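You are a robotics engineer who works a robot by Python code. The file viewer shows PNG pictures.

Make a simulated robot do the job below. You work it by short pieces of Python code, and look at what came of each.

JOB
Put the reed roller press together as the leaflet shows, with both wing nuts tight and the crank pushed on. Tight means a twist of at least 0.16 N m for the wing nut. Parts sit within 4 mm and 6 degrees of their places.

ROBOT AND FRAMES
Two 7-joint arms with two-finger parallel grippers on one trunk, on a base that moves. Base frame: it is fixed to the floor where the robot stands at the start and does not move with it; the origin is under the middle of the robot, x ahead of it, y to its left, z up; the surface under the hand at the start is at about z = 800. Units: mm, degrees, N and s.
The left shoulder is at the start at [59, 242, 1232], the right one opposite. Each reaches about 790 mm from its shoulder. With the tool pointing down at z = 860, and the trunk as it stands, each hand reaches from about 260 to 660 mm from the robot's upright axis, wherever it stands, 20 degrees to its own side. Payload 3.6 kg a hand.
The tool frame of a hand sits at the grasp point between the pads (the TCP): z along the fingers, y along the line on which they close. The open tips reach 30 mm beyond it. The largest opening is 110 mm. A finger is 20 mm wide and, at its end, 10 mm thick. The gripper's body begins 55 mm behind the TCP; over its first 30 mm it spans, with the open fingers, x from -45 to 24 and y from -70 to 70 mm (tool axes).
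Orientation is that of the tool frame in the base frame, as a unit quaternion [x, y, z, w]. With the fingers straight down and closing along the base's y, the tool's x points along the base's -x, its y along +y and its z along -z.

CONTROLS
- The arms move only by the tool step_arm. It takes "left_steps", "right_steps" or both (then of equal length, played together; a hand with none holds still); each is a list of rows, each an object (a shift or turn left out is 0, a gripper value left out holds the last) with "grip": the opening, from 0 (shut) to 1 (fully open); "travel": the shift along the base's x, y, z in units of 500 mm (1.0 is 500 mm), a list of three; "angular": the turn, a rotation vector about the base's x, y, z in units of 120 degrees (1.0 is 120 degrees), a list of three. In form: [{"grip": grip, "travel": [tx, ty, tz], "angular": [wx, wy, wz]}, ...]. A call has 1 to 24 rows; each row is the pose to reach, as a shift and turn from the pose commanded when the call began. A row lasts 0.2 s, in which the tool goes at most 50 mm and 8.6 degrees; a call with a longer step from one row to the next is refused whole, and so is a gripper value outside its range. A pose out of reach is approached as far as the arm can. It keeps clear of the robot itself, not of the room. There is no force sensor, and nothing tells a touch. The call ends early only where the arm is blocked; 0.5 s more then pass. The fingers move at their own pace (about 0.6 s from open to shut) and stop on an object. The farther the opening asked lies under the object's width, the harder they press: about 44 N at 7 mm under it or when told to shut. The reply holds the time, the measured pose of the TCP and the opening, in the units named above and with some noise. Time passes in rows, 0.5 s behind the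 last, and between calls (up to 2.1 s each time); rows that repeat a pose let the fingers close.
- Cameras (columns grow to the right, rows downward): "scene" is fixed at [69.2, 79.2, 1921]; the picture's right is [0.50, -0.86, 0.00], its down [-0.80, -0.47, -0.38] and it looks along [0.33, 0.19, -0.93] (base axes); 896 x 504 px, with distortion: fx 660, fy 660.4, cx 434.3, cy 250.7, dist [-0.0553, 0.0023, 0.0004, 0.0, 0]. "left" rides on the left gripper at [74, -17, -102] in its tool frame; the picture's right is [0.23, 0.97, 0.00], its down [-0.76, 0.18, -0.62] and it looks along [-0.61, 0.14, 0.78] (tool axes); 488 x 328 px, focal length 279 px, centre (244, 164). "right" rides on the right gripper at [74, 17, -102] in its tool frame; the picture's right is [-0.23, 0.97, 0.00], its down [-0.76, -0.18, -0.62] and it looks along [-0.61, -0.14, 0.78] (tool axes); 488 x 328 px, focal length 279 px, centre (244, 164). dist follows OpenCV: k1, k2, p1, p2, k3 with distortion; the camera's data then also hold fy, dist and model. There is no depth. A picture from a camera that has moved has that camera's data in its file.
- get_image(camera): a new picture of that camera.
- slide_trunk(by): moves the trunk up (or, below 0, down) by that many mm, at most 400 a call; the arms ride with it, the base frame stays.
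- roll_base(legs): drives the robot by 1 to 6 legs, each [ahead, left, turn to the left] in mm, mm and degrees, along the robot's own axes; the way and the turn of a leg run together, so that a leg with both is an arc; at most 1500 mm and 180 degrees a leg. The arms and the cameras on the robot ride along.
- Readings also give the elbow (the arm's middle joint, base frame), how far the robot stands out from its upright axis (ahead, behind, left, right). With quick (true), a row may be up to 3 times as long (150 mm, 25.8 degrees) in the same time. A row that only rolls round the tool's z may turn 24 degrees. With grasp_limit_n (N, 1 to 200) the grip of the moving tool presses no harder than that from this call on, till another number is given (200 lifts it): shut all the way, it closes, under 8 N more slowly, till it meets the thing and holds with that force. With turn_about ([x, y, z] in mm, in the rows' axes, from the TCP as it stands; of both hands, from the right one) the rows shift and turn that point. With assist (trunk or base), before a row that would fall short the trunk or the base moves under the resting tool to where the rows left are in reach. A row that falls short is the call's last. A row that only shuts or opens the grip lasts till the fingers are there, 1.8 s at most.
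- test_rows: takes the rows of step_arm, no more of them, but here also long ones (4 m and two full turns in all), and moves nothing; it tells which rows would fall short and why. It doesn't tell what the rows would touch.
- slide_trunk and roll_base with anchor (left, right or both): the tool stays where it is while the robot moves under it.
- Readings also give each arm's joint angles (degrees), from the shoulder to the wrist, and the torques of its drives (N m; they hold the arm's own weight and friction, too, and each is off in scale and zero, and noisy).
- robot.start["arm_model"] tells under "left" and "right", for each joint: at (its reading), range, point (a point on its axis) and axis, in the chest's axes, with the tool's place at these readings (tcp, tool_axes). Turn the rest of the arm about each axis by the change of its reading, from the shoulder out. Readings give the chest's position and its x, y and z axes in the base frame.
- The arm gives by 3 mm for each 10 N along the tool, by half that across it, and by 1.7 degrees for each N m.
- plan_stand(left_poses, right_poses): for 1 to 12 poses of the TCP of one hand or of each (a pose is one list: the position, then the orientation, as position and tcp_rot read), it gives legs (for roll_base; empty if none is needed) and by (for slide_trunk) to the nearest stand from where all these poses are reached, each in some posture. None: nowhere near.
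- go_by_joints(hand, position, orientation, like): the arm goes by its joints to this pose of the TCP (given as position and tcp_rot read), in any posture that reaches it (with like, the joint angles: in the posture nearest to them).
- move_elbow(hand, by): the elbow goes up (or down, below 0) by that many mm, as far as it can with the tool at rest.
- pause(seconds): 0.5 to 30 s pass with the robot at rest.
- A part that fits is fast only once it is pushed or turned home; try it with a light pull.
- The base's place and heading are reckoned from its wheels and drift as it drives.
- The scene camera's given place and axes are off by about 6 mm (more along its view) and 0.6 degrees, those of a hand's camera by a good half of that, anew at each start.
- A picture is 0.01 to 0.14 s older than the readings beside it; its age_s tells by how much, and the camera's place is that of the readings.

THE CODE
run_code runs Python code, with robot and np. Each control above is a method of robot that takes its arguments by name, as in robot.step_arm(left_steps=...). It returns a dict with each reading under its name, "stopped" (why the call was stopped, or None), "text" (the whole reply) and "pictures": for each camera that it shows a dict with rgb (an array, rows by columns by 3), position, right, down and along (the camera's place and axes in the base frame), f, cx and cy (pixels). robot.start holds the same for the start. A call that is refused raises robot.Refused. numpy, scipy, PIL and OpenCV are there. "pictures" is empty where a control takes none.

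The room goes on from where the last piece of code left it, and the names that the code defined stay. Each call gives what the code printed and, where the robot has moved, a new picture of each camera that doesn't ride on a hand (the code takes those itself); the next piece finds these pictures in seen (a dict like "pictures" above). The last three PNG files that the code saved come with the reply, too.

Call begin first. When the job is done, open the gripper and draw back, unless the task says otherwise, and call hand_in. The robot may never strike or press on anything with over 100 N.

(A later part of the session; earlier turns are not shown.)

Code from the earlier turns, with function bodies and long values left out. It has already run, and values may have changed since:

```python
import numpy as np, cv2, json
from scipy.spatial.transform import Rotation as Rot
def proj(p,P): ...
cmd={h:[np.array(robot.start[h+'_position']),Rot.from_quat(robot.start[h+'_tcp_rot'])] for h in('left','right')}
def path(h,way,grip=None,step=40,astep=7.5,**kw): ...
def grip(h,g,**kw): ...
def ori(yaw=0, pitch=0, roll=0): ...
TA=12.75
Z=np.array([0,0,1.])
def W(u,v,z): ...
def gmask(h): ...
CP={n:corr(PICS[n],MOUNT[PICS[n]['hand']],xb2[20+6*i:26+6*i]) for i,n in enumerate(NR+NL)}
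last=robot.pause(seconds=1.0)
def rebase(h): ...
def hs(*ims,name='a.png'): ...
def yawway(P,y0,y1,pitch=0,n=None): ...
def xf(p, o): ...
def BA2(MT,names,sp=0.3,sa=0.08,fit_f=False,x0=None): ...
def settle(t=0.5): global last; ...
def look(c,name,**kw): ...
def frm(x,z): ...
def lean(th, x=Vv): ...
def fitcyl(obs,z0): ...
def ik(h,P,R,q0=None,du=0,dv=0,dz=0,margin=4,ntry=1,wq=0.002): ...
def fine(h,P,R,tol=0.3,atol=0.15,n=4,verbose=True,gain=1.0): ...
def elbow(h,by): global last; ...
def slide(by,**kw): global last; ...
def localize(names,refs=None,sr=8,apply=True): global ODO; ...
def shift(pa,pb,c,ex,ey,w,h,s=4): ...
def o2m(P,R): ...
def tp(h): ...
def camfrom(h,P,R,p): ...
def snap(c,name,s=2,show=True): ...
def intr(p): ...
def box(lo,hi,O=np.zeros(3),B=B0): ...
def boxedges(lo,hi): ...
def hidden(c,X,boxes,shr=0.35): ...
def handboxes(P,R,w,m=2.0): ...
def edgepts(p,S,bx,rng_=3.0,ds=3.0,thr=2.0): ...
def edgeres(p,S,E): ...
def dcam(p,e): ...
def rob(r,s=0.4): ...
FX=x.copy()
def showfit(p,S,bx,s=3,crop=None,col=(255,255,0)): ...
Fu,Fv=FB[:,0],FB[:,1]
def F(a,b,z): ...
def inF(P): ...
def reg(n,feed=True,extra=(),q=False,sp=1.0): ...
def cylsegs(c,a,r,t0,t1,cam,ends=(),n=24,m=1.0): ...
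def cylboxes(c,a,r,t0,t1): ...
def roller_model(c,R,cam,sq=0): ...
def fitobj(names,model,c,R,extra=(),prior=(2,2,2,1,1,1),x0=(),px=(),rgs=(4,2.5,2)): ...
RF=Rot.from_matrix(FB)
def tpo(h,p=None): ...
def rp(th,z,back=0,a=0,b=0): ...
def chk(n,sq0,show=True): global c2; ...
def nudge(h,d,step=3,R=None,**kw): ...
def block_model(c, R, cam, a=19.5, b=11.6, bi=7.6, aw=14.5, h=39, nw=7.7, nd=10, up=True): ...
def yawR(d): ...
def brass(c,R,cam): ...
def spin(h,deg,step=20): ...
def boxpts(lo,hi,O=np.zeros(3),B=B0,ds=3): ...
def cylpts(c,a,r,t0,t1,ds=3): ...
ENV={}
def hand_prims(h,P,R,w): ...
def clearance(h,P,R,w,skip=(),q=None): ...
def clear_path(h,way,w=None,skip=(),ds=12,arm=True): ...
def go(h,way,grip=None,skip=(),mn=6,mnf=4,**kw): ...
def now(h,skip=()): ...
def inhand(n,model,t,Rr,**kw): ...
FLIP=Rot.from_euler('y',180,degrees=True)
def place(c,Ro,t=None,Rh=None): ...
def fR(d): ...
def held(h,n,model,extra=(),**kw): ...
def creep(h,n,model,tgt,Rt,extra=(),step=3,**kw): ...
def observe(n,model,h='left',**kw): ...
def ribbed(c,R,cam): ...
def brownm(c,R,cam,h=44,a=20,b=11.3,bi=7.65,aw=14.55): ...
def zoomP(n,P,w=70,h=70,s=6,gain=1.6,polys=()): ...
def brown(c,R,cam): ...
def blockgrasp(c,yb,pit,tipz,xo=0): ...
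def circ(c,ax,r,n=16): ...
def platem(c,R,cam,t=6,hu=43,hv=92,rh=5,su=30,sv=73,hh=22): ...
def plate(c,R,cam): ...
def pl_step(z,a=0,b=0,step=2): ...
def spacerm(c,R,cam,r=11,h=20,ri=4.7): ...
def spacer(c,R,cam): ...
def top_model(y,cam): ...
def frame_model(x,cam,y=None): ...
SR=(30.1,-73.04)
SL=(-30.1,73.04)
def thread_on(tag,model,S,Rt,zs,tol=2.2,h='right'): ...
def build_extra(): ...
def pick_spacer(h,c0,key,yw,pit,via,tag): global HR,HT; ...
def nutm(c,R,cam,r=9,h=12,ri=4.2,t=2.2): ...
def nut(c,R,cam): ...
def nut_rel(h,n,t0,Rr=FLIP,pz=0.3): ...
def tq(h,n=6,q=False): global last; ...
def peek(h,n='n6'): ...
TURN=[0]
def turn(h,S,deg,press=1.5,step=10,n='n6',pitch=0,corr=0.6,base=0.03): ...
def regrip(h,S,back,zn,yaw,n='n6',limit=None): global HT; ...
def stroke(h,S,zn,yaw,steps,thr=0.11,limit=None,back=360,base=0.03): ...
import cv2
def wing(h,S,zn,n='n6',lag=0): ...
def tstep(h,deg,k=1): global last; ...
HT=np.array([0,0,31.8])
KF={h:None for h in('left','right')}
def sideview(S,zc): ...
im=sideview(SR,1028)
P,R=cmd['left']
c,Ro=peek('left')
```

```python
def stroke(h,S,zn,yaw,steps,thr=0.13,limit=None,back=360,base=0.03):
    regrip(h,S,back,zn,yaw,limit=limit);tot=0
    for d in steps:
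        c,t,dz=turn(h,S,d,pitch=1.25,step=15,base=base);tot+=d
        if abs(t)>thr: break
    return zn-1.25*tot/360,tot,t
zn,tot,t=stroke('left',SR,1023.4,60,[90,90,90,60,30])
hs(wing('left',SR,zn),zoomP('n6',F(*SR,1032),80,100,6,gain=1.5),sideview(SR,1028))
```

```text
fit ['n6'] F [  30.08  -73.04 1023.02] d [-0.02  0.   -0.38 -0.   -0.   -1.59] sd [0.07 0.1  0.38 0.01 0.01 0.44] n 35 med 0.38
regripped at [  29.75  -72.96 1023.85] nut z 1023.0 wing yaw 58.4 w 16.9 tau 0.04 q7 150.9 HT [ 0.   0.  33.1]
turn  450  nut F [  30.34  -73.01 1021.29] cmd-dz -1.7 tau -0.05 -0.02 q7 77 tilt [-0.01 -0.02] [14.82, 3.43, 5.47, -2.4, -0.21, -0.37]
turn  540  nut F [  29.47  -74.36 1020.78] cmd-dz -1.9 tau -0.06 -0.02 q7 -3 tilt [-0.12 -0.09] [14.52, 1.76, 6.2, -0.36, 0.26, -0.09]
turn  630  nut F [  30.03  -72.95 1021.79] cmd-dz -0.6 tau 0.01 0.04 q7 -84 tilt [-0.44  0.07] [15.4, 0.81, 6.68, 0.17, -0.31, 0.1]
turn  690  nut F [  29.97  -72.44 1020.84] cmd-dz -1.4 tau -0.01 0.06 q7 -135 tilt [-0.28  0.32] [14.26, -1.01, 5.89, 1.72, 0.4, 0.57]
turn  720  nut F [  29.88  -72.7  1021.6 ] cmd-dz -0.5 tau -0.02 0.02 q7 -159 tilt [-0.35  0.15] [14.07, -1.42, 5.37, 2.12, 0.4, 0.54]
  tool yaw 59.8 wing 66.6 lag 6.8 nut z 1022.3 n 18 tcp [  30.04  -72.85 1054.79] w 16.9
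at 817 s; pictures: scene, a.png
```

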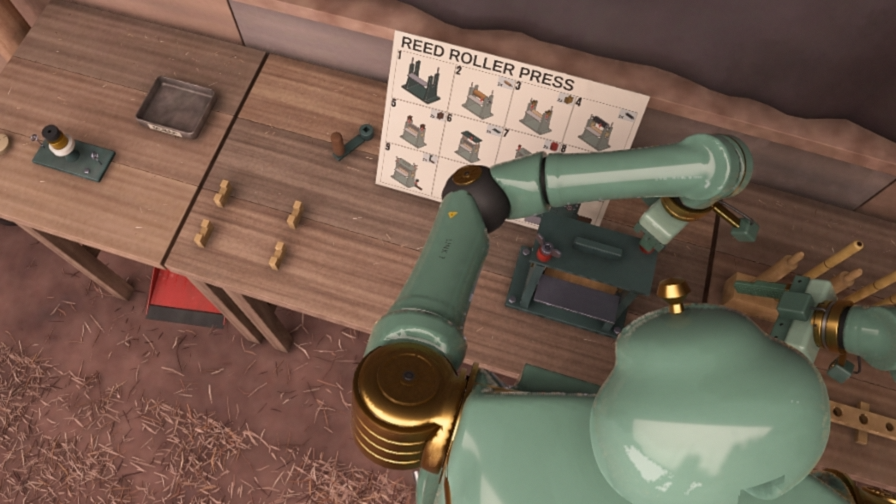

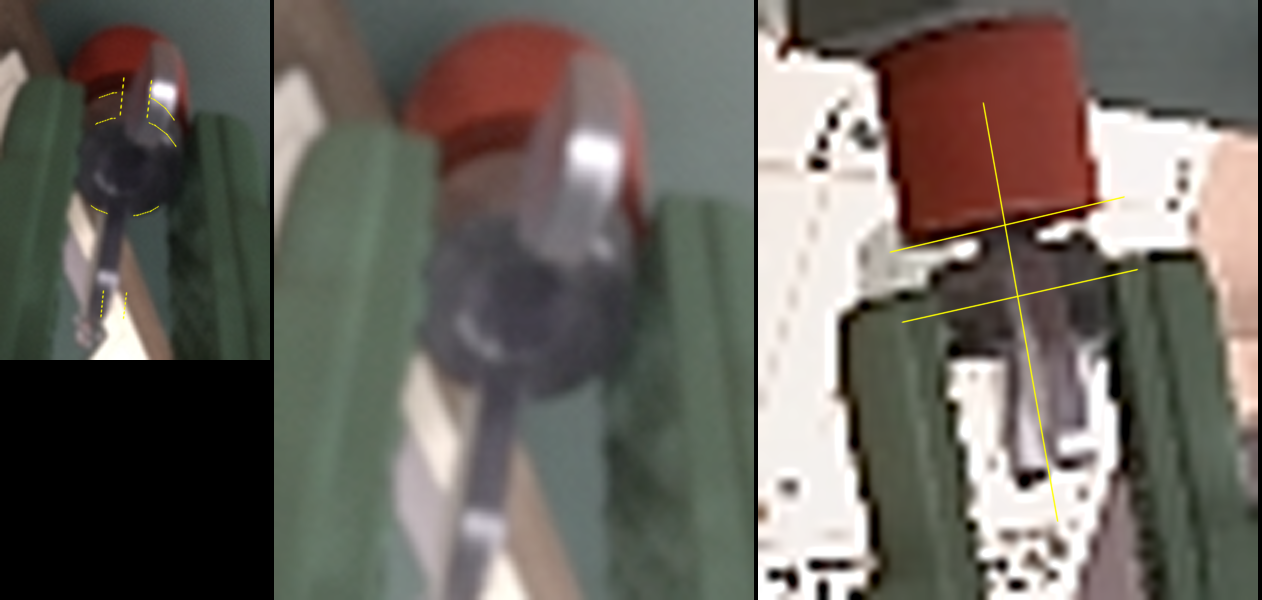

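```python
zn,tot,t=stroke('left',SR,1021.9,59,[90,90,90,60,30])
hs(zoomP('n6',F(*SR,1032),80,100,6,gain=1.5),sideview(SR,1028))
```

```text
fit ['n6'] F [  30.05  -73.02 1021.94] d [-0.05  0.02  0.04 -0.   -0.   -0.02] sd [0.08 0.1  0.36 0.01 0.01 0.46] n 34 med 0.3
regripped at [  29.64  -73.02 1021.85] nut z 1021.9 wing yaw 59.0 w 16.6 tau 0.03 q7 150.0 HT [ 0.    0.   31.98]
turn  810  nut F [  29.86  -72.77 1021.51] cmd-dz -0.7 tau 0.00 0.07 q7 76 tilt [ 0.12 -0.14] [15.3, 2.42, 6.11, -2.8, -0.3, 0.12]
turn  900  nut F [  29.6   -73.76 1020.48] cmd-dz -1.4 tau -0.06 0.03 q7 -4 tilt [-0.2  -0.24] [15.26, 1.76, 6.8, -1.16, -0.29, 0.13]
turn  990  nut F [  30.3   -73.2  1021.55] cmd-dz 0.0 tau -0.03 0.05 q7 -85 tilt [-0.17 -0.12] [15.24, 1.18, 6.54, 0.11, -0.31, -0.04]
turn 1050  nut F [  30.05  -72.8  1020.87] cmd-dz -0.5 tau 0.00 0.08 q7 -137 tilt [-0.2   0.01] [15.98, 1.06, 6.91, 1.2, -0.26, -0.18]
turn 1080  nut F [  29.75  -72.94 1021.18] cmd-dz -0.0 tau -0.07 0.04 q7 -161 tilt [-0.16  0.28] [14.99, -0.31, 5.67, 1.58, -0.22, 0.06]
at 836 s; pictures: scene, a.png
```

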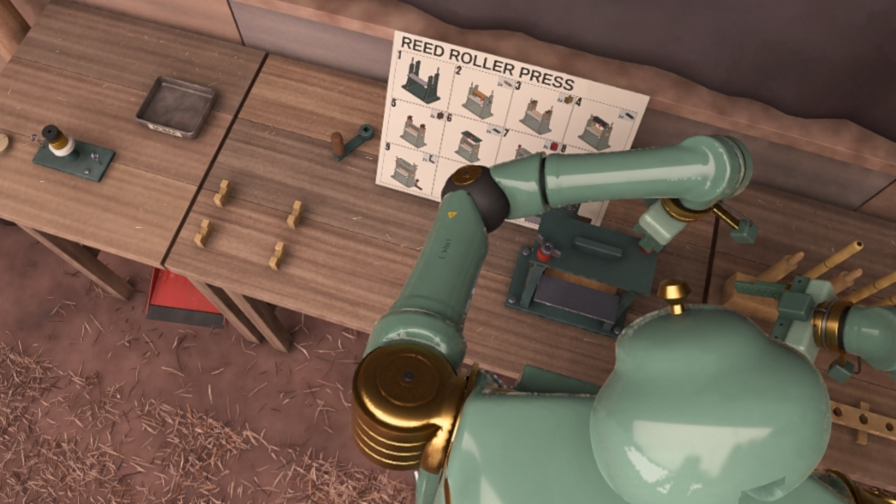

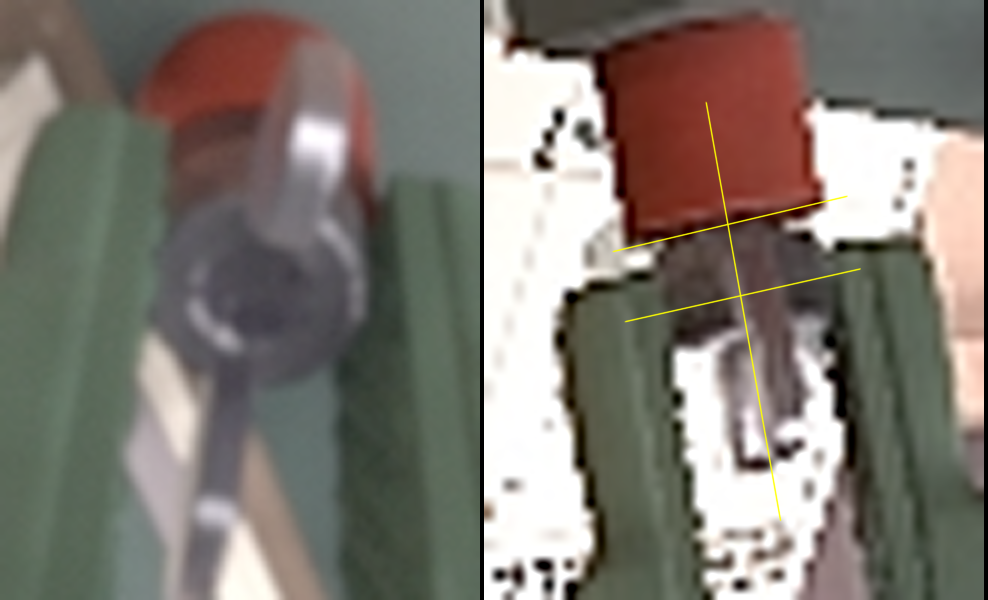

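```python
regrip('left',SR,360,1020.4,60);tot=0;ims=[]
for d in [40,40,40]+[20]*12:
    c,t,dz=turn('left',SR,d,pitch=1.25,step=10);tot+=d
    ims.append(cv2.resize(CP['n6']['rgb'][65:185,205:275],None,fx=1.8,fy=1.8))
    if t<-0.13: break
hs(*ims)
```

```text
fit ['n6'] F [  30.06  -73.03 1020.76] d [-0.04  0.01  0.36 -0.   -0.   -0.72] sd [0.07 0.09 0.34 0.01 0.01 0.43] n 37 med 0.3
regripped at [  30.34  -73.43 1021.13] nut z 1020.8 wing yaw 59.3 w 16.7 tau 0.06 q7 151.0 HT [ 0.    0.   31.52]
turn 1120  nut F [  29.75  -72.82 1021.21] cmd-dz -0.9 tau -0.06 -0.05 q7 119 tilt [-0.47  0.08] [15.62, 4.0, 6.49, -4.42, -0.45, 0.45]
turn 1160  nut F [  30.19  -72.85 1020.25] cmd-dz -1.7 tau -0.03 -0.05 q7 85 tilt [-0.73  0.28] [15.92, 3.39, 7.17, -3.8, -0.69, 0.42]
turn 1200  nut F [  29.87  -73.02 1020.62] cmd-dz -1.2 tau -0.03 -0.02 q7 50 tilt [-0.43  0.41] [16.36, 2.18, 7.85, -2.35, -0.41, 0.47]
turn 1220  nut F [  29.88  -73.2  1020.11] cmd-dz -1.6 tau -0.04 -0.01 q7 33 tilt [-0.28  0.59] [16.26, 2.08, 7.59, -2.16, -0.34, 0.07]
turn 1240  nut F [  29.72  -73.22 1019.92] cmd-dz -1.7 tau -0.03 0.01 q7 15 tilt [-0.2   0.53] [16.17, 2.34, 7.55, -2.44, -1.11, 0.25]
turn 1260  nut F [  29.54  -73.77 1019.85] cmd-dz -1.7 tau -0.03 -0.07 q7 -3 tilt [-0.03  0.52] [15.95, 2.48, 7.02, -2.3, -0.86, -0.33]
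turn 1280  nut F [  29.95  -73.01 1020.25] cmd-dz -1.3 tau -0.04 0.00 q7 -21 tilt [0.01 0.54] [16.78, 1.89, 8.19, -1.7, -1.2, 0.03]
turn 1300  nut F [  30.23  -72.69 1021.13] cmd-dz -0.3 tau -0.03 -0.02 q7 -39 tilt [-0.03  0.42] [16.05, 1.64, 7.85, -1.26, -1.21, 0.08]
turn 1320  nut F [  30.04  -72.77 1020.27] cmd-dz -1.1 tau -0.04 -0.06 q7 -57 tilt [0.09 0.39] [16.39, 0.66, 8.25, -0.35, -0.77, 0.19]
turn 1340  nut F [  30.04  -73.14 1020.22] cmd-dz -1.1 tau -0.01 -0.01 q7 -75 tilt [-0.16  0.31] [16.31, 0.72, 7.38, -0.72, -1.12, -0.14]
turn 1360  nut F [  30.2   -73.11 1020.54] cmd-dz -0.7 tau -0.06 0.00 q7 -92 tilt [0.06 0.06] [16.29, 0.66, 7.62, 0.38, -0.49, -0.09]
turn 1380  nut F [  29.97  -72.75 1020.05] cmd-dz -1.1 tau -0.04 0.01 q7 -110 tilt [-0.11  0.06] [16.8, 0.75, 7.66, 0.24, -0.89, -0.31]
turn 1400  nut F [  29.7   -72.79 1020.23] cmd-dz -0.9 tau -0.05 -0.01 q7 -127 tilt [ 0.03 -0.02] [16.49, -0.19, 7.32, 0.94, -0.42, -0.08]
turn 1420  nut F [  29.82  -72.83 1020.25] cmd-dz -0.8 tau -0.11 -0.10 q7 -143 tilt [-0.06  0.04] [16.26, -0.69, 7.08, 1.51, -0.43, -0.14]
turn 1440  nut F [  29.48  -73.33 1020.93] cmd-dz -0.0 tau -0.06 -0.05 q7 -160 tilt [-0.21  0.02] [15.81, -0.58, 6.86, 1.63, -0.55, -0.24]
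at 866 s; pictures: scene, a.png
```

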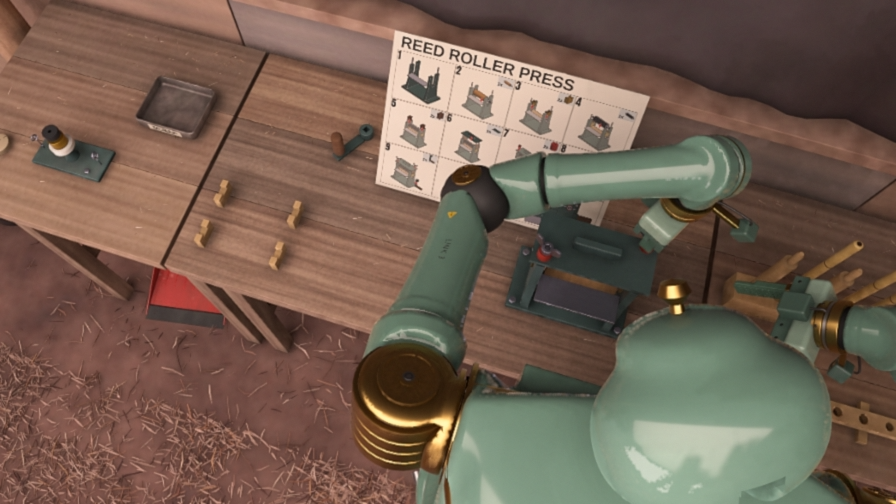

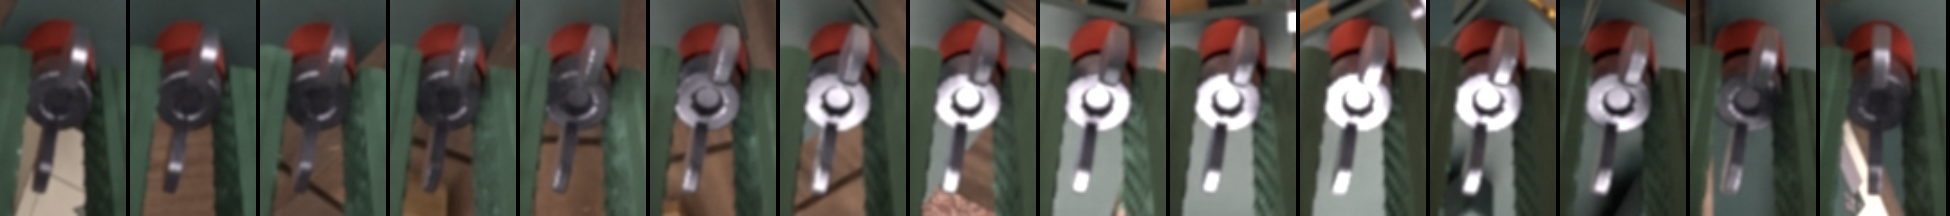

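```python
regrip('left',SR,191,1019.3,71-180)
b0=tq('left');ims=[]
for d in [5,5,5,5,4,3,3,3,3,3,3]:
    t=tstep('left',d);p=look('left','n6',show=False);ims.append(cv2.resize(p['rgb'][65:185,205:275],None,fx=2.2,fy=2.2))
    if t-0.035<-0.29: break
hs(*ims)
```

```text
fit ['n6'] F [  30.04  -73.01 1017.84] d [-0.06  0.03 -1.46 -0.   -0.   -1.78] sd [0.07 0.1  0.32 0.01 0.01 0.4 ] n 45 med 0.41
regripped at [  30.51  -72.97 1019.03] nut z 1017.8 wing yaw -110.8 w 16.5 tau -0.01 q7 5.1 HT [ 0.    0.   33.55]
  tau7 -0.005 +- 0.010 q7 5.1
step 5 tau -0.13 -0.095 q7 1.2 [15.23, 1.5, 6.69, -1.43, -0.43, -0.03, -0.1]
step 5 tau -0.04 0.005 q7 -3.8 [15.07, 1.69, 6.68, -1.46, -0.33, 0.0, 0.01]
step 5 tau -0.02 0.045 q7 -8.3 [15.25, 1.96, 6.84, -1.24, -0.43, 0.05, 0.05]
step 5 tau 0.12 0.155 q7 -12.9 [14.99, 1.25, 6.7, -1.31, -0.28, 0.06, 0.14]
step 4 tau -0.14 -0.125 q7 -16.3 [15.05, 1.25, 6.81, -0.98, -0.27, 0.07, -0.12]
step 3 tau -0.20 -0.165 q7 -18.7 [15.13, 1.31, 6.88, -0.9, -0.29, 0.02, -0.17]
step 3 tau -0.25 -0.195 q7 -21.3 [15.17, 1.3, 6.76, -0.83, -0.29, -0.04, -0.18]
step 3 tau -0.27 -0.225 q7 -24.1 [14.94, 1.6, 6.87, -0.61, -0.43, 0.0, -0.19]
step 3 tau -0.27 -0.230 q7 -26.4 [15.04, 1.52, 6.87, -0.52, -0.49, -0.02, -0.23]
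step 3 tau -0.27 -0.230 q7 -29.2 [15.15, 1.27, 6.85, -0.81, -0.35, -0.07, -0.22]
step 3 tau -0.38 -0.390 q7 -31.8 [14.74, 0.76, 6.9, -0.16, -0.19, 0.03, -0.4]
at 899 s; pictures: scene, a.png
```

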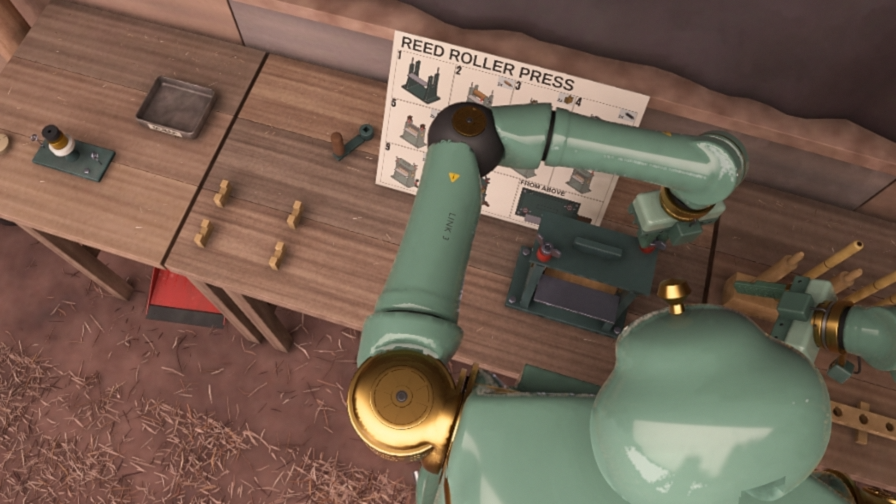

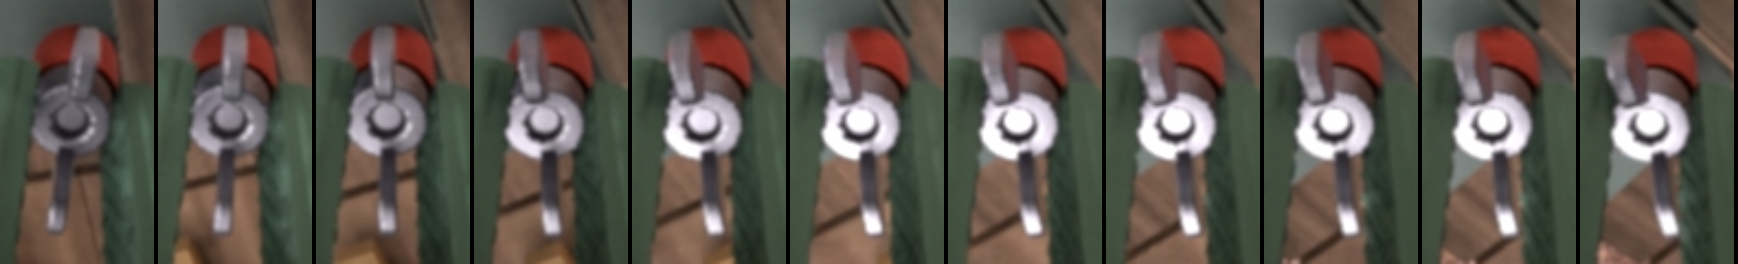

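```python
tq('left',3)
grip('left',62/110,verbose=False);tq('left',3)
rebase('left');nudge('left',[0,0,30],step=8)
p=look('left','n6',show=False);p=reg('n6',extra=nut(F(*SR,1018.3),fR(-125),p['position'])[1])
cn,Rn,_=fitobj(['n6'],nut,F(*SR,1018.3),fR(-124),prior=(.1,.1,1.0,.01,.01,10),rgs=(5,4,2.5,2));print((RF.inv()*Rn).as_euler('zyx',degrees=True))
u,v=proj(p,F(*SR,1025))[0].astype(int);im1=showfit(p,*fitobj.m(p),s=5,crop=(u-45,v-50,u+45,v+50))
im3=sideview(SR,1028)
ENV['nutR']=cylpts(F(*SR,1018.3),Z,25,0,23)
rebase('left');P,R=cmd['left']
go('left',[(P+Z*15,None),(F(*SL,1095),fR(-118)*FLIP.inv()),(F(*SL,1078),None)],step=20,grip=34/110,skip=('nutL','nutR'))
p=look('left','n6',show=False);p=reg('n6',extra=nut(F(*SL,1018.3),fR(-118),p['position'])[1])
cn,Rn,_=fitobj(['n6'],nut,F(*SL,1018.3),fR(-118),prior=(.1,.1,1.0,.01,.01,10),rgs=(5,4,2.5,2));wl=(RF.inv()*Rn).as_euler('zyx',degrees=True)[0];print(wl)
u,v=proj(p,F(*SL,1025))[0].astype(int);hs(im1,im3,showfit(p,*fitobj.m(p),s=5,crop=(u-45,v-50,u+45,v+50)))
```

```text
tau7 -0.287 +- 0.025 q7 -32.0
  tau7 0.030 +- 0.000 q7 -32.6
left t 904.4 uvz [ 547.67 -147.4  1081.3 ] err [ 1.31  1.24 -0.61] rerr [ 0.01 -0.06  0.05] w 61.8 q [99.5, 9.9, -90.1, 93.9, 129.1, -109.4, -31.8]
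reg n6 [-0.27  0.53  0.47  0.02  0.01  0.02] sd [0.21 0.29 0.31] n 140 med 0.19 tcp F [  30.92  -73.1  1082.08]
fit ['n6'] F [  30.05  -72.98 1018.61] d [-0.05  0.06  0.31 -0.   -0.   -0.57] sd [0.09 0.09 0.51 0.01 0.01 0.49] n 35 med 0.6
[-124.57   -0.     -0.  ]
left t 907.7 uvz [ 486.21    0.1  1076.8 ] err [ 0.35  1.86 -1.2 ] rerr [-0.21 -0.1  -0.02] w 34.0 q [105.4, 38.8, -96.7, 125.3, 127.7, -102.5, -0.3]
reg n6 [-0.56 -0.85  0.58 -0.02  0.01  0.05] sd [0.25 0.22 0.31] n 107 med 0.23 tcp F [ -31.67   72.15 1078.11]
fit ['n6'] F [ -30.12   73.06 1017.6 ] d [-0.02  0.02 -0.7  -0.   -0.   -4.14] sd [0.09 0.1  0.6  0.01 0.01 0.61] n 23 med 0.72
-122.14309683826963
at 908 s; pictures: scene, a.png
```

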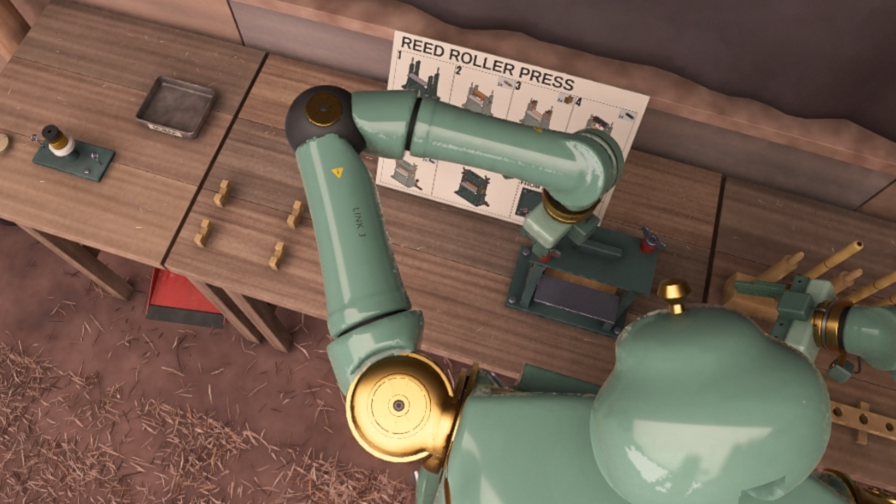

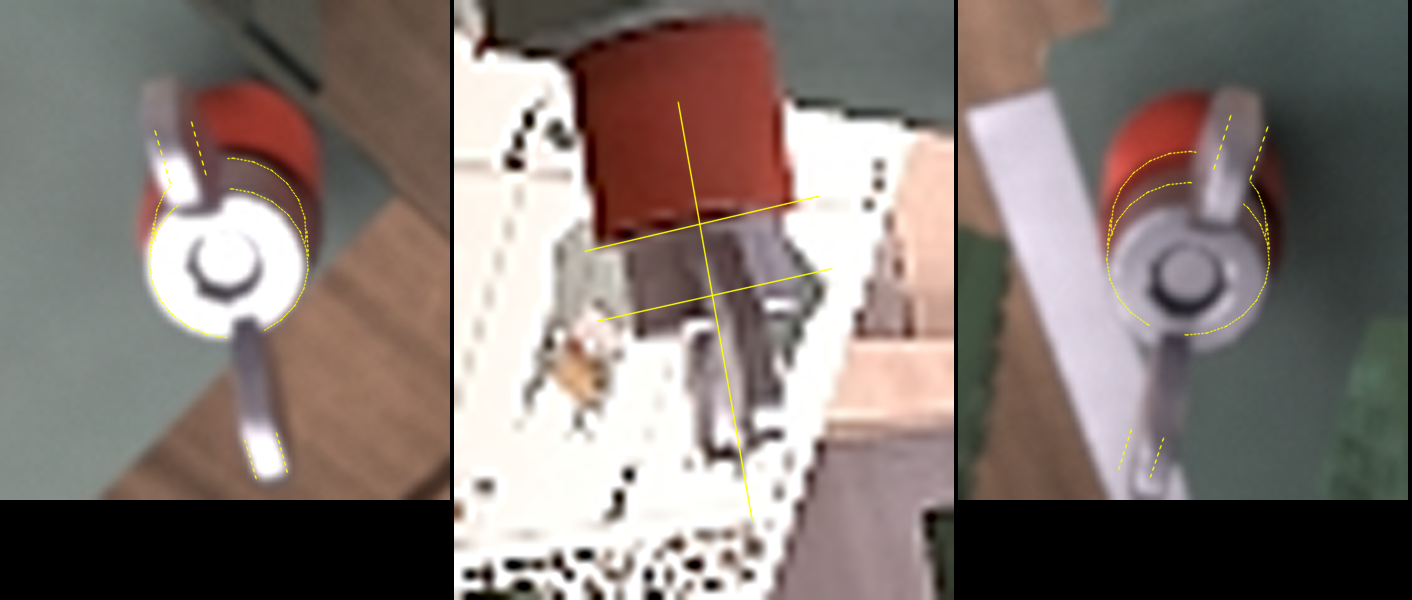

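```python
for k in range(2):
    p=look('left','n6',show=False);p=reg('n6',extra=nut(F(*SL,1018.3),fR(-118),p['position'])[1],sp=2)
    cn,Rn,_=fitobj(['n6'],nut,F(*SL,1018.3),fR(-116),prior=(3,3,.2,.01,.01,10),rgs=(5,4,2.5,2));wl=(RF.inv()*Rn).as_euler('zyx',degrees=True)[0];print(wl)
u,v=proj(p,F(*SL,1025))[0].astype(int);hs(showfit(p,*fitobj.m(p),s=5,crop=(u-45,v-50,u+45,v+50)),showfit(p,*frame_model(FX,p['position']),s=3))
```

```text
reg n6 [-0.15 -0.08 -0.04 -0.    0.    0.05] sd [0.26 0.22 0.32] n 114 med 0.25 tcp F [ -31.75   72.04 1078.07]
fit ['n6'] F [ -30.05   73.59 1018.31] d [0.05 0.55 0.01 0.   0.   3.69] sd [0.13 0.21 0.2  0.01 0.01 0.49] n 29 med 0.26
-112.30989150282255
reg n6 [-0.09 -0.01 -0.07 -0.    0.    0.05] sd [0.26 0.22 0.32] n 118 med 0.24 tcp F [ -31.79   72.01 1078.01]
fit ['n6'] F [ -30.13   73.47 1018.31] d [-0.03  0.43  0.01  0.    0.    3.7 ] sd [0.13 0.2  0.2  0.01 0.01 0.48] n 30 med 0.26
-112.3000684633183
at 909 s; pictures: scene, a.png
```

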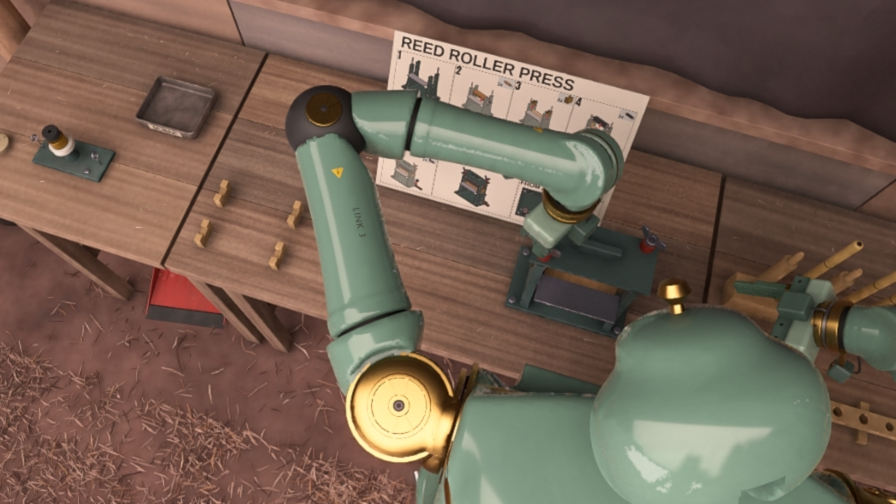

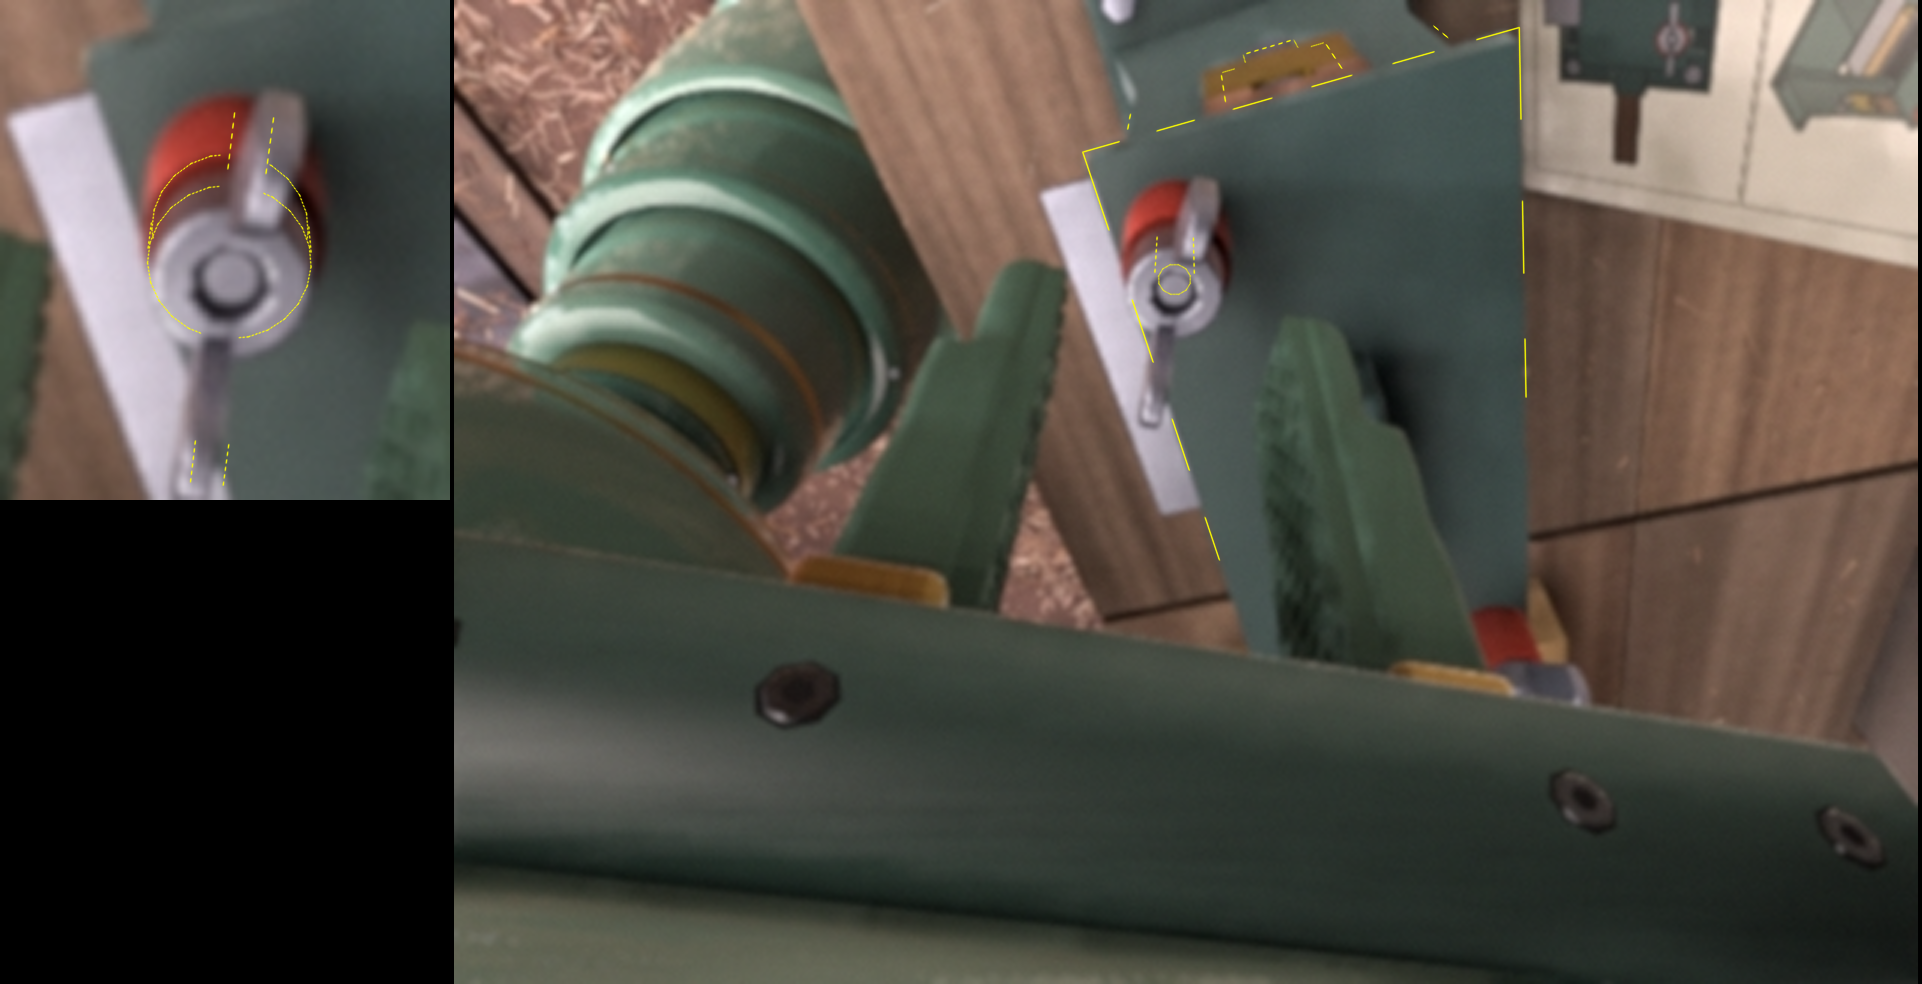

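```python
cn,Rn,_=fitobj(['n6'],nut,F(SL[0]-0.8,SL[1]-2.3,1018.3),fR(-117),prior=(3,3,.2,.01,.01,10),rgs=(3,2.5,2));wl=(RF.inv()*Rn).as_euler('zyx',degrees=True)[0];print(wl)
im1=showfit(p,*fitobj.m(p),s=5,crop=(u-45,v-50,u+45,v+50))
KF['left']['off']=KF['left']['off']+(F(*SL,1018.3)-cn)*[1,1,0];rebase('left')
def center_on(S,wy,zt,tol=0.6,n=4,lead=0):
    for k in range(n):
        rebase('left');path('left',[(F(*S,zt),fR(wy-lead)*FLIP.inv())],step=4,verbose=False)
        p=look('left','n6',show=False)
        cn,Rn,_=fitobj(['n6'],nut,F(*S,1018.3),fR(wy),prior=(2,2,.2,.01,.01,4),rgs=(3,2.5,2))
        KF['left']['off']=KF['left']['off']+(F(*S,1018.3)-cn)*[1,1,0];KF['left']['var']=0.05
        t=p['R'].inv().apply(cn-p['tcp']);print('  rel',t,'wing',(RF.inv()*Rn).as_euler('zyx',degrees=True)[0])
        if np.hypot(t[0],t[1])<tol and abs(t[2]-(zt-1018.3))<1: break
    u,v=proj(p,cn+Z*8)[0].astype(int);return showfit(p,*fitobj.m(p),s=5,crop=(u-55,v-55,u+55,v+55))
im2=center_on(SL,wl,1066,tol=1.2,n=2)
hs(im1,im2)
```

```text
fit ['n6'] F [ -30.72   71.34 1018.3 ] d [ 0.18  0.6  -0.    0.   -0.   -3.67] sd [0.13 0.17 0.2  0.01 0.01 0.49] n 41 med 0.32
-120.66597395701075
fit ['n6'] F [ -30.13   72.49 1018.3 ] d [-0.03 -0.55 -0.    0.    0.    0.25] sd [0.12 0.17 0.2  0.01 0.01 0.52] n 39 med 0.33
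  rel [-1.07 -1.38 47.85] wing -120.42043117764338
fit ['n6'] F [ -30.3    72.87 1018.3 ] d [-0.2  -0.17  0.    0.    0.    0.44] sd [0.13 0.18 0.2  0.01 0.01 0.45] n 41 med 0.35
  rel [-0.36  0.32 47.18] wing -120.22235536698545
at 912 s; pictures: scene, a.png
```

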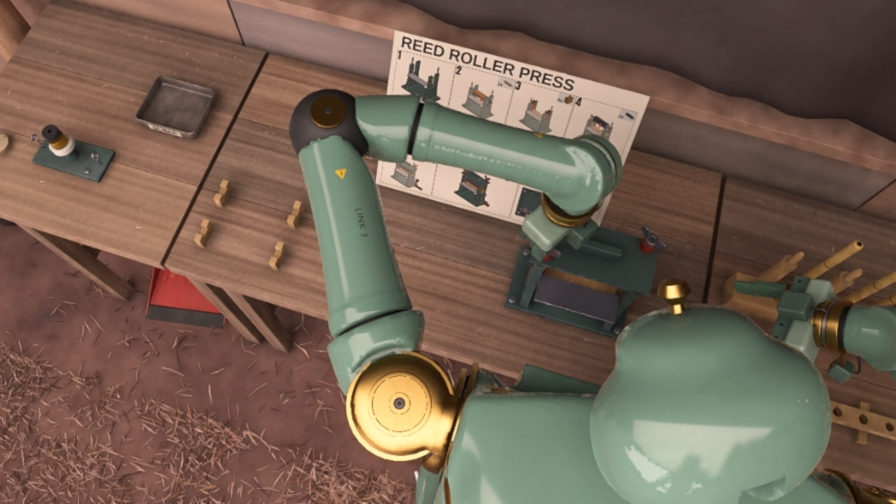

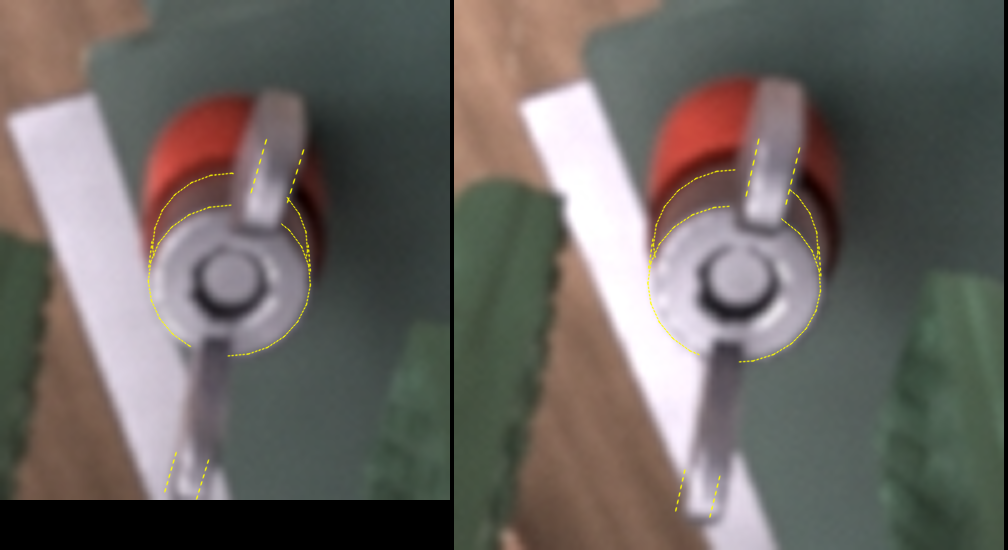

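```python
im2=center_on(SL,-119,1051.3,tol=0.6,n=4)
grip('left',0.0,verbose=False);b0=tq('left',3);ims=[]
for d in [5,5,5,5,4,3,3,3,3,3,3]:
    t=tstep('left',d);p=look('left','n6',show=False);ims.append(cv2.resize(p['rgb'][65:185,205:275],None,fx=2.2,fy=2.2))
    if t-0.035<-0.33: break
hs(*ims)
```

```text
fit ['n6'] F [ -29.93   72.61 1018.3 ] d [ 0.17 -0.43 -0.    0.    0.   -1.26] sd [0.12 0.18 0.2  0.01 0.01 0.5 ] n 39 med 0.35
  rel [ 1.02  0.45 33.46] wing -120.26148891741414
fit ['n6'] F [ -30.26   73.11 1018.28] d [-0.16  0.07 -0.02  0.    0.   -0.55] sd [0.11 0.16 0.2  0.01 0.01 0.38] n 41 med 0.34
  rel [ 0.73  0.07 32.97] wing -119.5495075370672
fit ['n6'] F [ -30.01   72.84 1018.29] d [ 0.09 -0.2  -0.01  0.    0.   -0.57] sd [0.13 0.17 0.2  0.01 0.01 0.49] n 42 med 0.55
  rel [-0.25 -0.5  33.61] wing -119.57114232355521
  tau7 0.047 +- 0.009 q7 -1.5
step 5 tau -0.13 -0.055 q7 -5.9 [12.77, 0.8, 6.29, -1.09, -0.34, 0.0, -0.07]
step 5 tau -0.04 -0.015 q7 -11.0 [11.76, 0.97, 5.36, -0.87, -0.19, 0.04, -0.02]
step 5 tau 0.02 0.040 q7 -15.8 [12.17, 0.32, 5.73, -0.94, -0.1, 0.24, 0.05]
step 5 tau -0.03 -0.005 q7 -20.2 [11.89, 0.82, 5.42, -0.85, -0.24, 0.09, 0.0]
step 4 tau -0.25 -0.230 q7 -23.7 [11.77, 0.9, 5.17, -0.34, -0.05, -0.21, -0.21]
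step 3 tau -0.34 -0.300 q7 -26.3 [11.98, 0.78, 5.84, -0.41, -0.37, 0.04, -0.29]
at 930 s; pictures: scene, a.png
```

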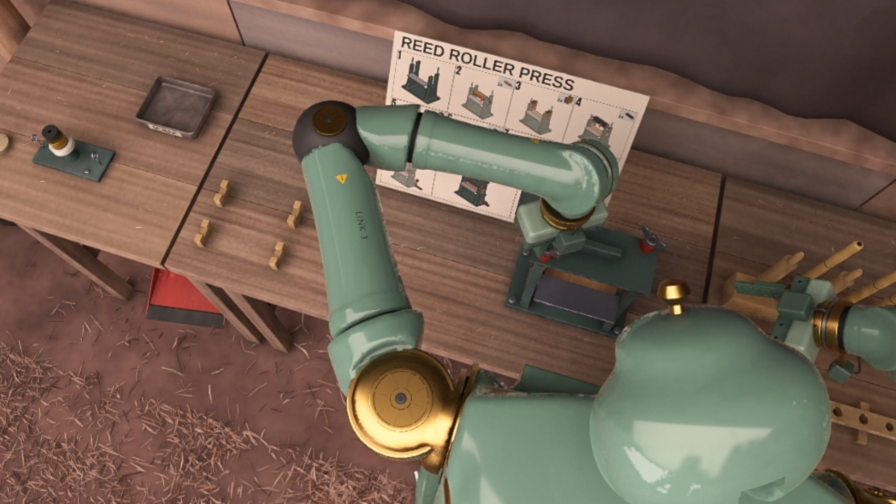

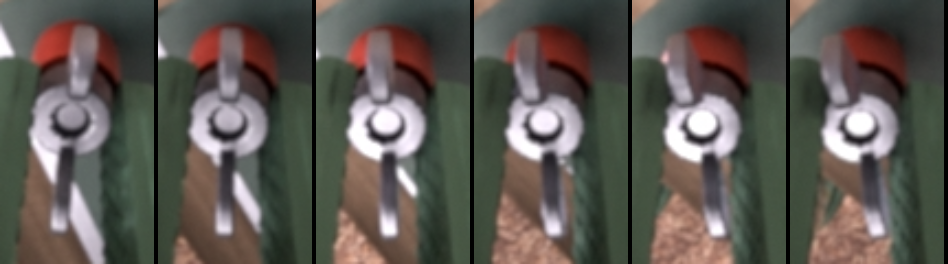

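```python
t=tstep('left',2)
grip('left',62/110,verbose=False);tq('left',3)
rebase('left');nudge('left',[0,0,30],step=8)
p=look('left','n6',show=False)
cn,Rn,_=fitobj(['n6'],nut,F(*SL,1018.3),fR(-121),prior=(2,2,.2,.01,.01,10),rgs=(4,2.5,2));print((RF.inv()*Rn).as_euler('zyx',degrees=True))
u,v=proj(p,cn+Z*8)[0].astype(int);hs(showfit(p,*fitobj.m(p),s=5,crop=(u-45,v-50,u+45,v+50)),cv2.resize(look('right','n7',show=False)['rgb'],None,fx=2,fy=2))
```

```text
step 2 tau -0.38 -0.370 q7 -28.1 [12.05, 1.22, 5.42, -0.05, -0.17, -0.28, -0.37]
  tau7 0.030 +- 0.014 q7 -29.0
left t 934.8 uvz [ 487.96    0.11 1080.8 ] err [1.12 1.47 0.62] rerr [-0.05 -0.09  0.  ] w 62.1 q [101.9, 38.7, -92.4, 124.6, 129.4, -107.2, -28.3]
fit ['n6'] F [ -29.94   72.48 1018.28] d [ 0.16 -0.56 -0.02 -0.   -0.    0.8 ] sd [0.15 0.17 0.2  0.01 0.01 0.47] n 38 med 0.3
[-120.2   -0.    -0. ]
at 936 s; pictures: scene, a.png
```

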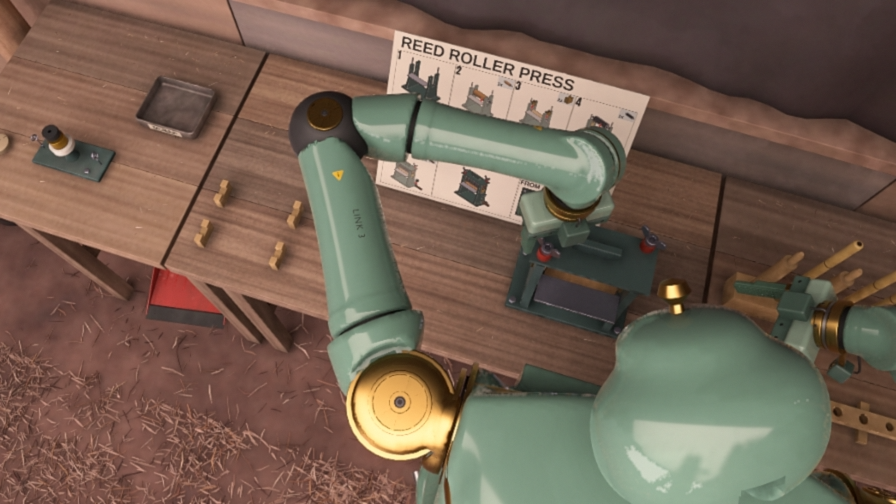

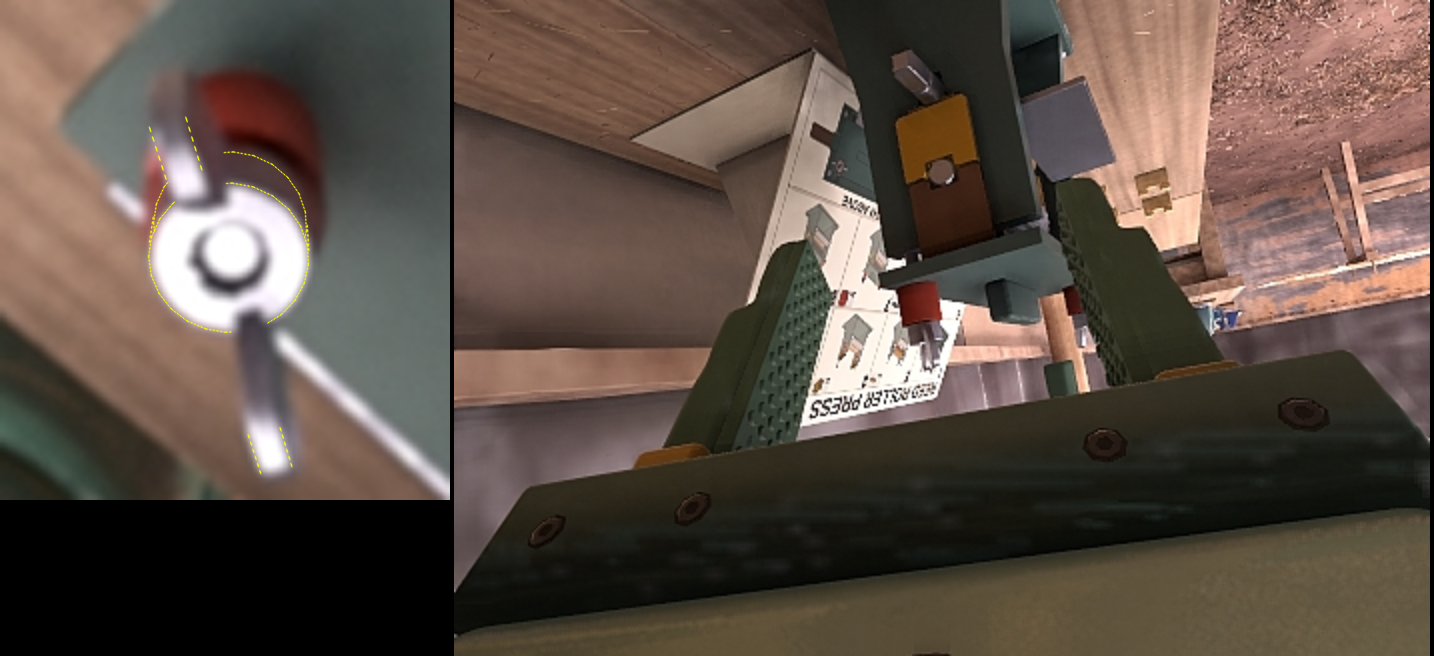

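```python
rebase('left');P,R=cmd['left']
go('left',[(P+Z*40,None),(W(470,80,1125),ori(TA-70))],skip=('nutL',))
def crank_tool(e,phi,over=8,zt=None):
    e=np.radians(e);f=np.array([np.cos(np.radians(phi)),np.sin(np.radians(phi)),0]);zz=np.cos(e)*f-np.sin(e)*Z;xx=np.sin(e)*f+np.cos(e)*Z
    zt=2+10*np.cos(e) if zt is None else zt
    tip=f*over+Z*zt;Rt=frm(xx,zz);return tip-30*zz,Rt   # tcp and tool axes in the crank's frame
RC=Rot.from_matrix(np.stack([-Z,Fu,-Fv],1))
for e,phi in((45,0),(45,15),(40,15),(35,15),(35,0)):
    t,Rt=crank_tool(e,phi,6)
    for b in(-90,-125):
        P=F(0.4,b,900.6)+RC.apply(t);R=RC*Rt;r=ik('right',P,R)[0]
        print(e,phi,b,r[0].round(1),r[1].round(),clearance('right',P,R,24,q=r[1]))
```

```text
left t 938.7 uvz [ 471.62   82.45 1125.5 ] err [1.62 2.45 0.5 ] rerr [ 0.01 -0.16  0.12] w 62.1 q [124.2, 54.1, -107.6, 131.1, 137.5, -101.1, 35.2]
45 0 -90 0.0 [  34.   37.  -49.  110. -126.   76.  115.] {'body': (35.6, 'top'), 'back': (43.0, 'rack'), 'fing': (4.6, 'lower'), 'cam': (61.2, 'rack'), 'wrist': (21.0, 'rack'), 'arm': (25.9, 'rack')}
45 0 -125 0.0 [  31.   41.  -45.  110. -123.   77.  110.] {'body': (50.0, 'rack'), 'back': (11.5, 'rack'), 'fing': (17.7, 'lower'), 'cam': (53.0, 'rack'), 'wrist': (11.3, 'rack'), 'arm': (16.3, 'rack')}
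45 15 -90 0.0 [  29.   40.  -49.  117. -136.   65.  117.] {'body': (35.2, 'nutR'), 'back': (48.4, 'nutR'), 'fing': (4.7, 'lower'), 'cam': (69.4, 'rack'), 'wrist': (55.6, 'rack'), 'arm': (60.5, 'rack')}
45 15 -125 0.0 [  26.   45.  -46.  117. -130.   63.  112.] {'body': (54.4, 'rack'), 'back': (31.0, 'rack'), 'fing': (17.7, 'lower'), 'cam': (61.8, 'rack'), 'wrist': (48.7, 'rack'), 'arm': (53.6, 'rack')}
40 15 -90 0.0 [  31.   39.  -52.  119. -143.   70.  122.] {'body': (27.8, 'top'), 'back': (38.8, 'nutR'), 'fing': (4.7, 'lower'), 'cam': (73.9, 'rack'), 'wrist': (65.3, 'rack'), 'arm': (70.3, 'rack')}
40 15 -125 0.0 [  29.   44.  -48.  120. -138.   68.  118.] {'body': (59.5, 'nutR'), 'back': (37.6, 'rack'), 'fing': (17.7, 'lower'), 'cam': (65.5, 'rack'), 'wrist': (55.3, 'rack'), 'arm': (60.3, 'rack')}
35 15 -90 0.0 [  35.   38.  -55.  120. -150.   76.  126.] {'body': (20.1, 'top'), 'back': (28.8, 'nutR'), 'fing': (4.7, 'lower'), 'cam': (78.9, 'rack'), 'wrist': (68.0, 'top'), 'arm': (81.9, 'rack')}
35 15 -125 0.0 [  32.   43.  -51.  121. -145.   74.  122.] {'body': (51.7, 'nutR'), 'back': (45.3, 'rack'), 'fing': (17.7, 'lower'), 'cam': (69.4, 'rack'), 'wrist': (64.3, 'rack'), 'arm': (69.2, 'rack')}
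35 0 -90 0.0 [  41.   35.  -55.  111. -137.   84.  122.] {'body': (20.1, 'top'), 'back': (28.9, 'nutR'), 'fing': (4.6, 'lower'), 'cam': (64.8, 'rack'), 'wrist': (44.0, 'rack'), 'arm': (49.0, 'rack')}
35 0 -125 0.0 [  38.   40.  -52.  113. -133.   84.  118.] {'body': (55.1, 'top'), 'back': (25.9, 'rack'), 'fing': (17.6, 'lower'), 'cam': (54.0, 'rack'), 'wrist': (26.9, 'rack'), 'arm': (31.8, 'rack')}
at 939 s; pictures: scene
```

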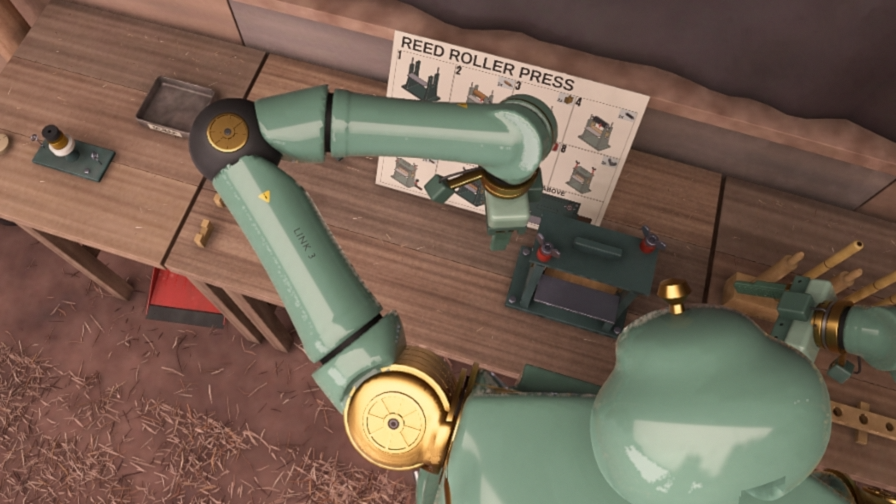

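```python
t,Rt=crank_tool(38,10,6)
P=F(0.4,-128,900.6)+RC.apply(t);R=RC*Rt
rebase('right');go('right',[(P+Z*70,R),(P,R)],grip=50/110,step=20)
look('right','s1',show=False);p=reg('s1')
c,Rr,sq=fitobj(['s1'],roller_model,F(0.4,0,900.6),RF,prior=(1,.3,1,.1,.01,.1),x0=(-2,),px=(6,))
u,v=proj(p,F(0,-100,900))[0].astype(int)
hs(cv2.resize(p['rgb'],None,fx=2,fy=2,interpolation=cv2.INTER_CUBIC),showfit(p,*fitobj.m(p),s=8,crop=(u-30,v-35,u+30,v+35)),zoomP('s1',F(0,-100,900),60,70,8,gain=1.3))
```

```text
right t 941.0 uvz [ 512.67 -228.68  917.6 ] err [ 0.41  2.59 -0.37] rerr [ 0.1  -0.08  0.18] w 50.0 q [32.8, 43.7, -49.8, 117.8, -135.6, 73.4, 118.2]
reg: too few
fit ['s1'] F [  1.1   -0.03 899.9 ] d [ 0.7  -0.03 -0.7   0.01  0.    0.02 -0.67] sd [0.26 0.3  0.28 0.1  0.01 0.1  4.14] n 20 med 0.14
at 941 s; pictures: scene, a.png
```

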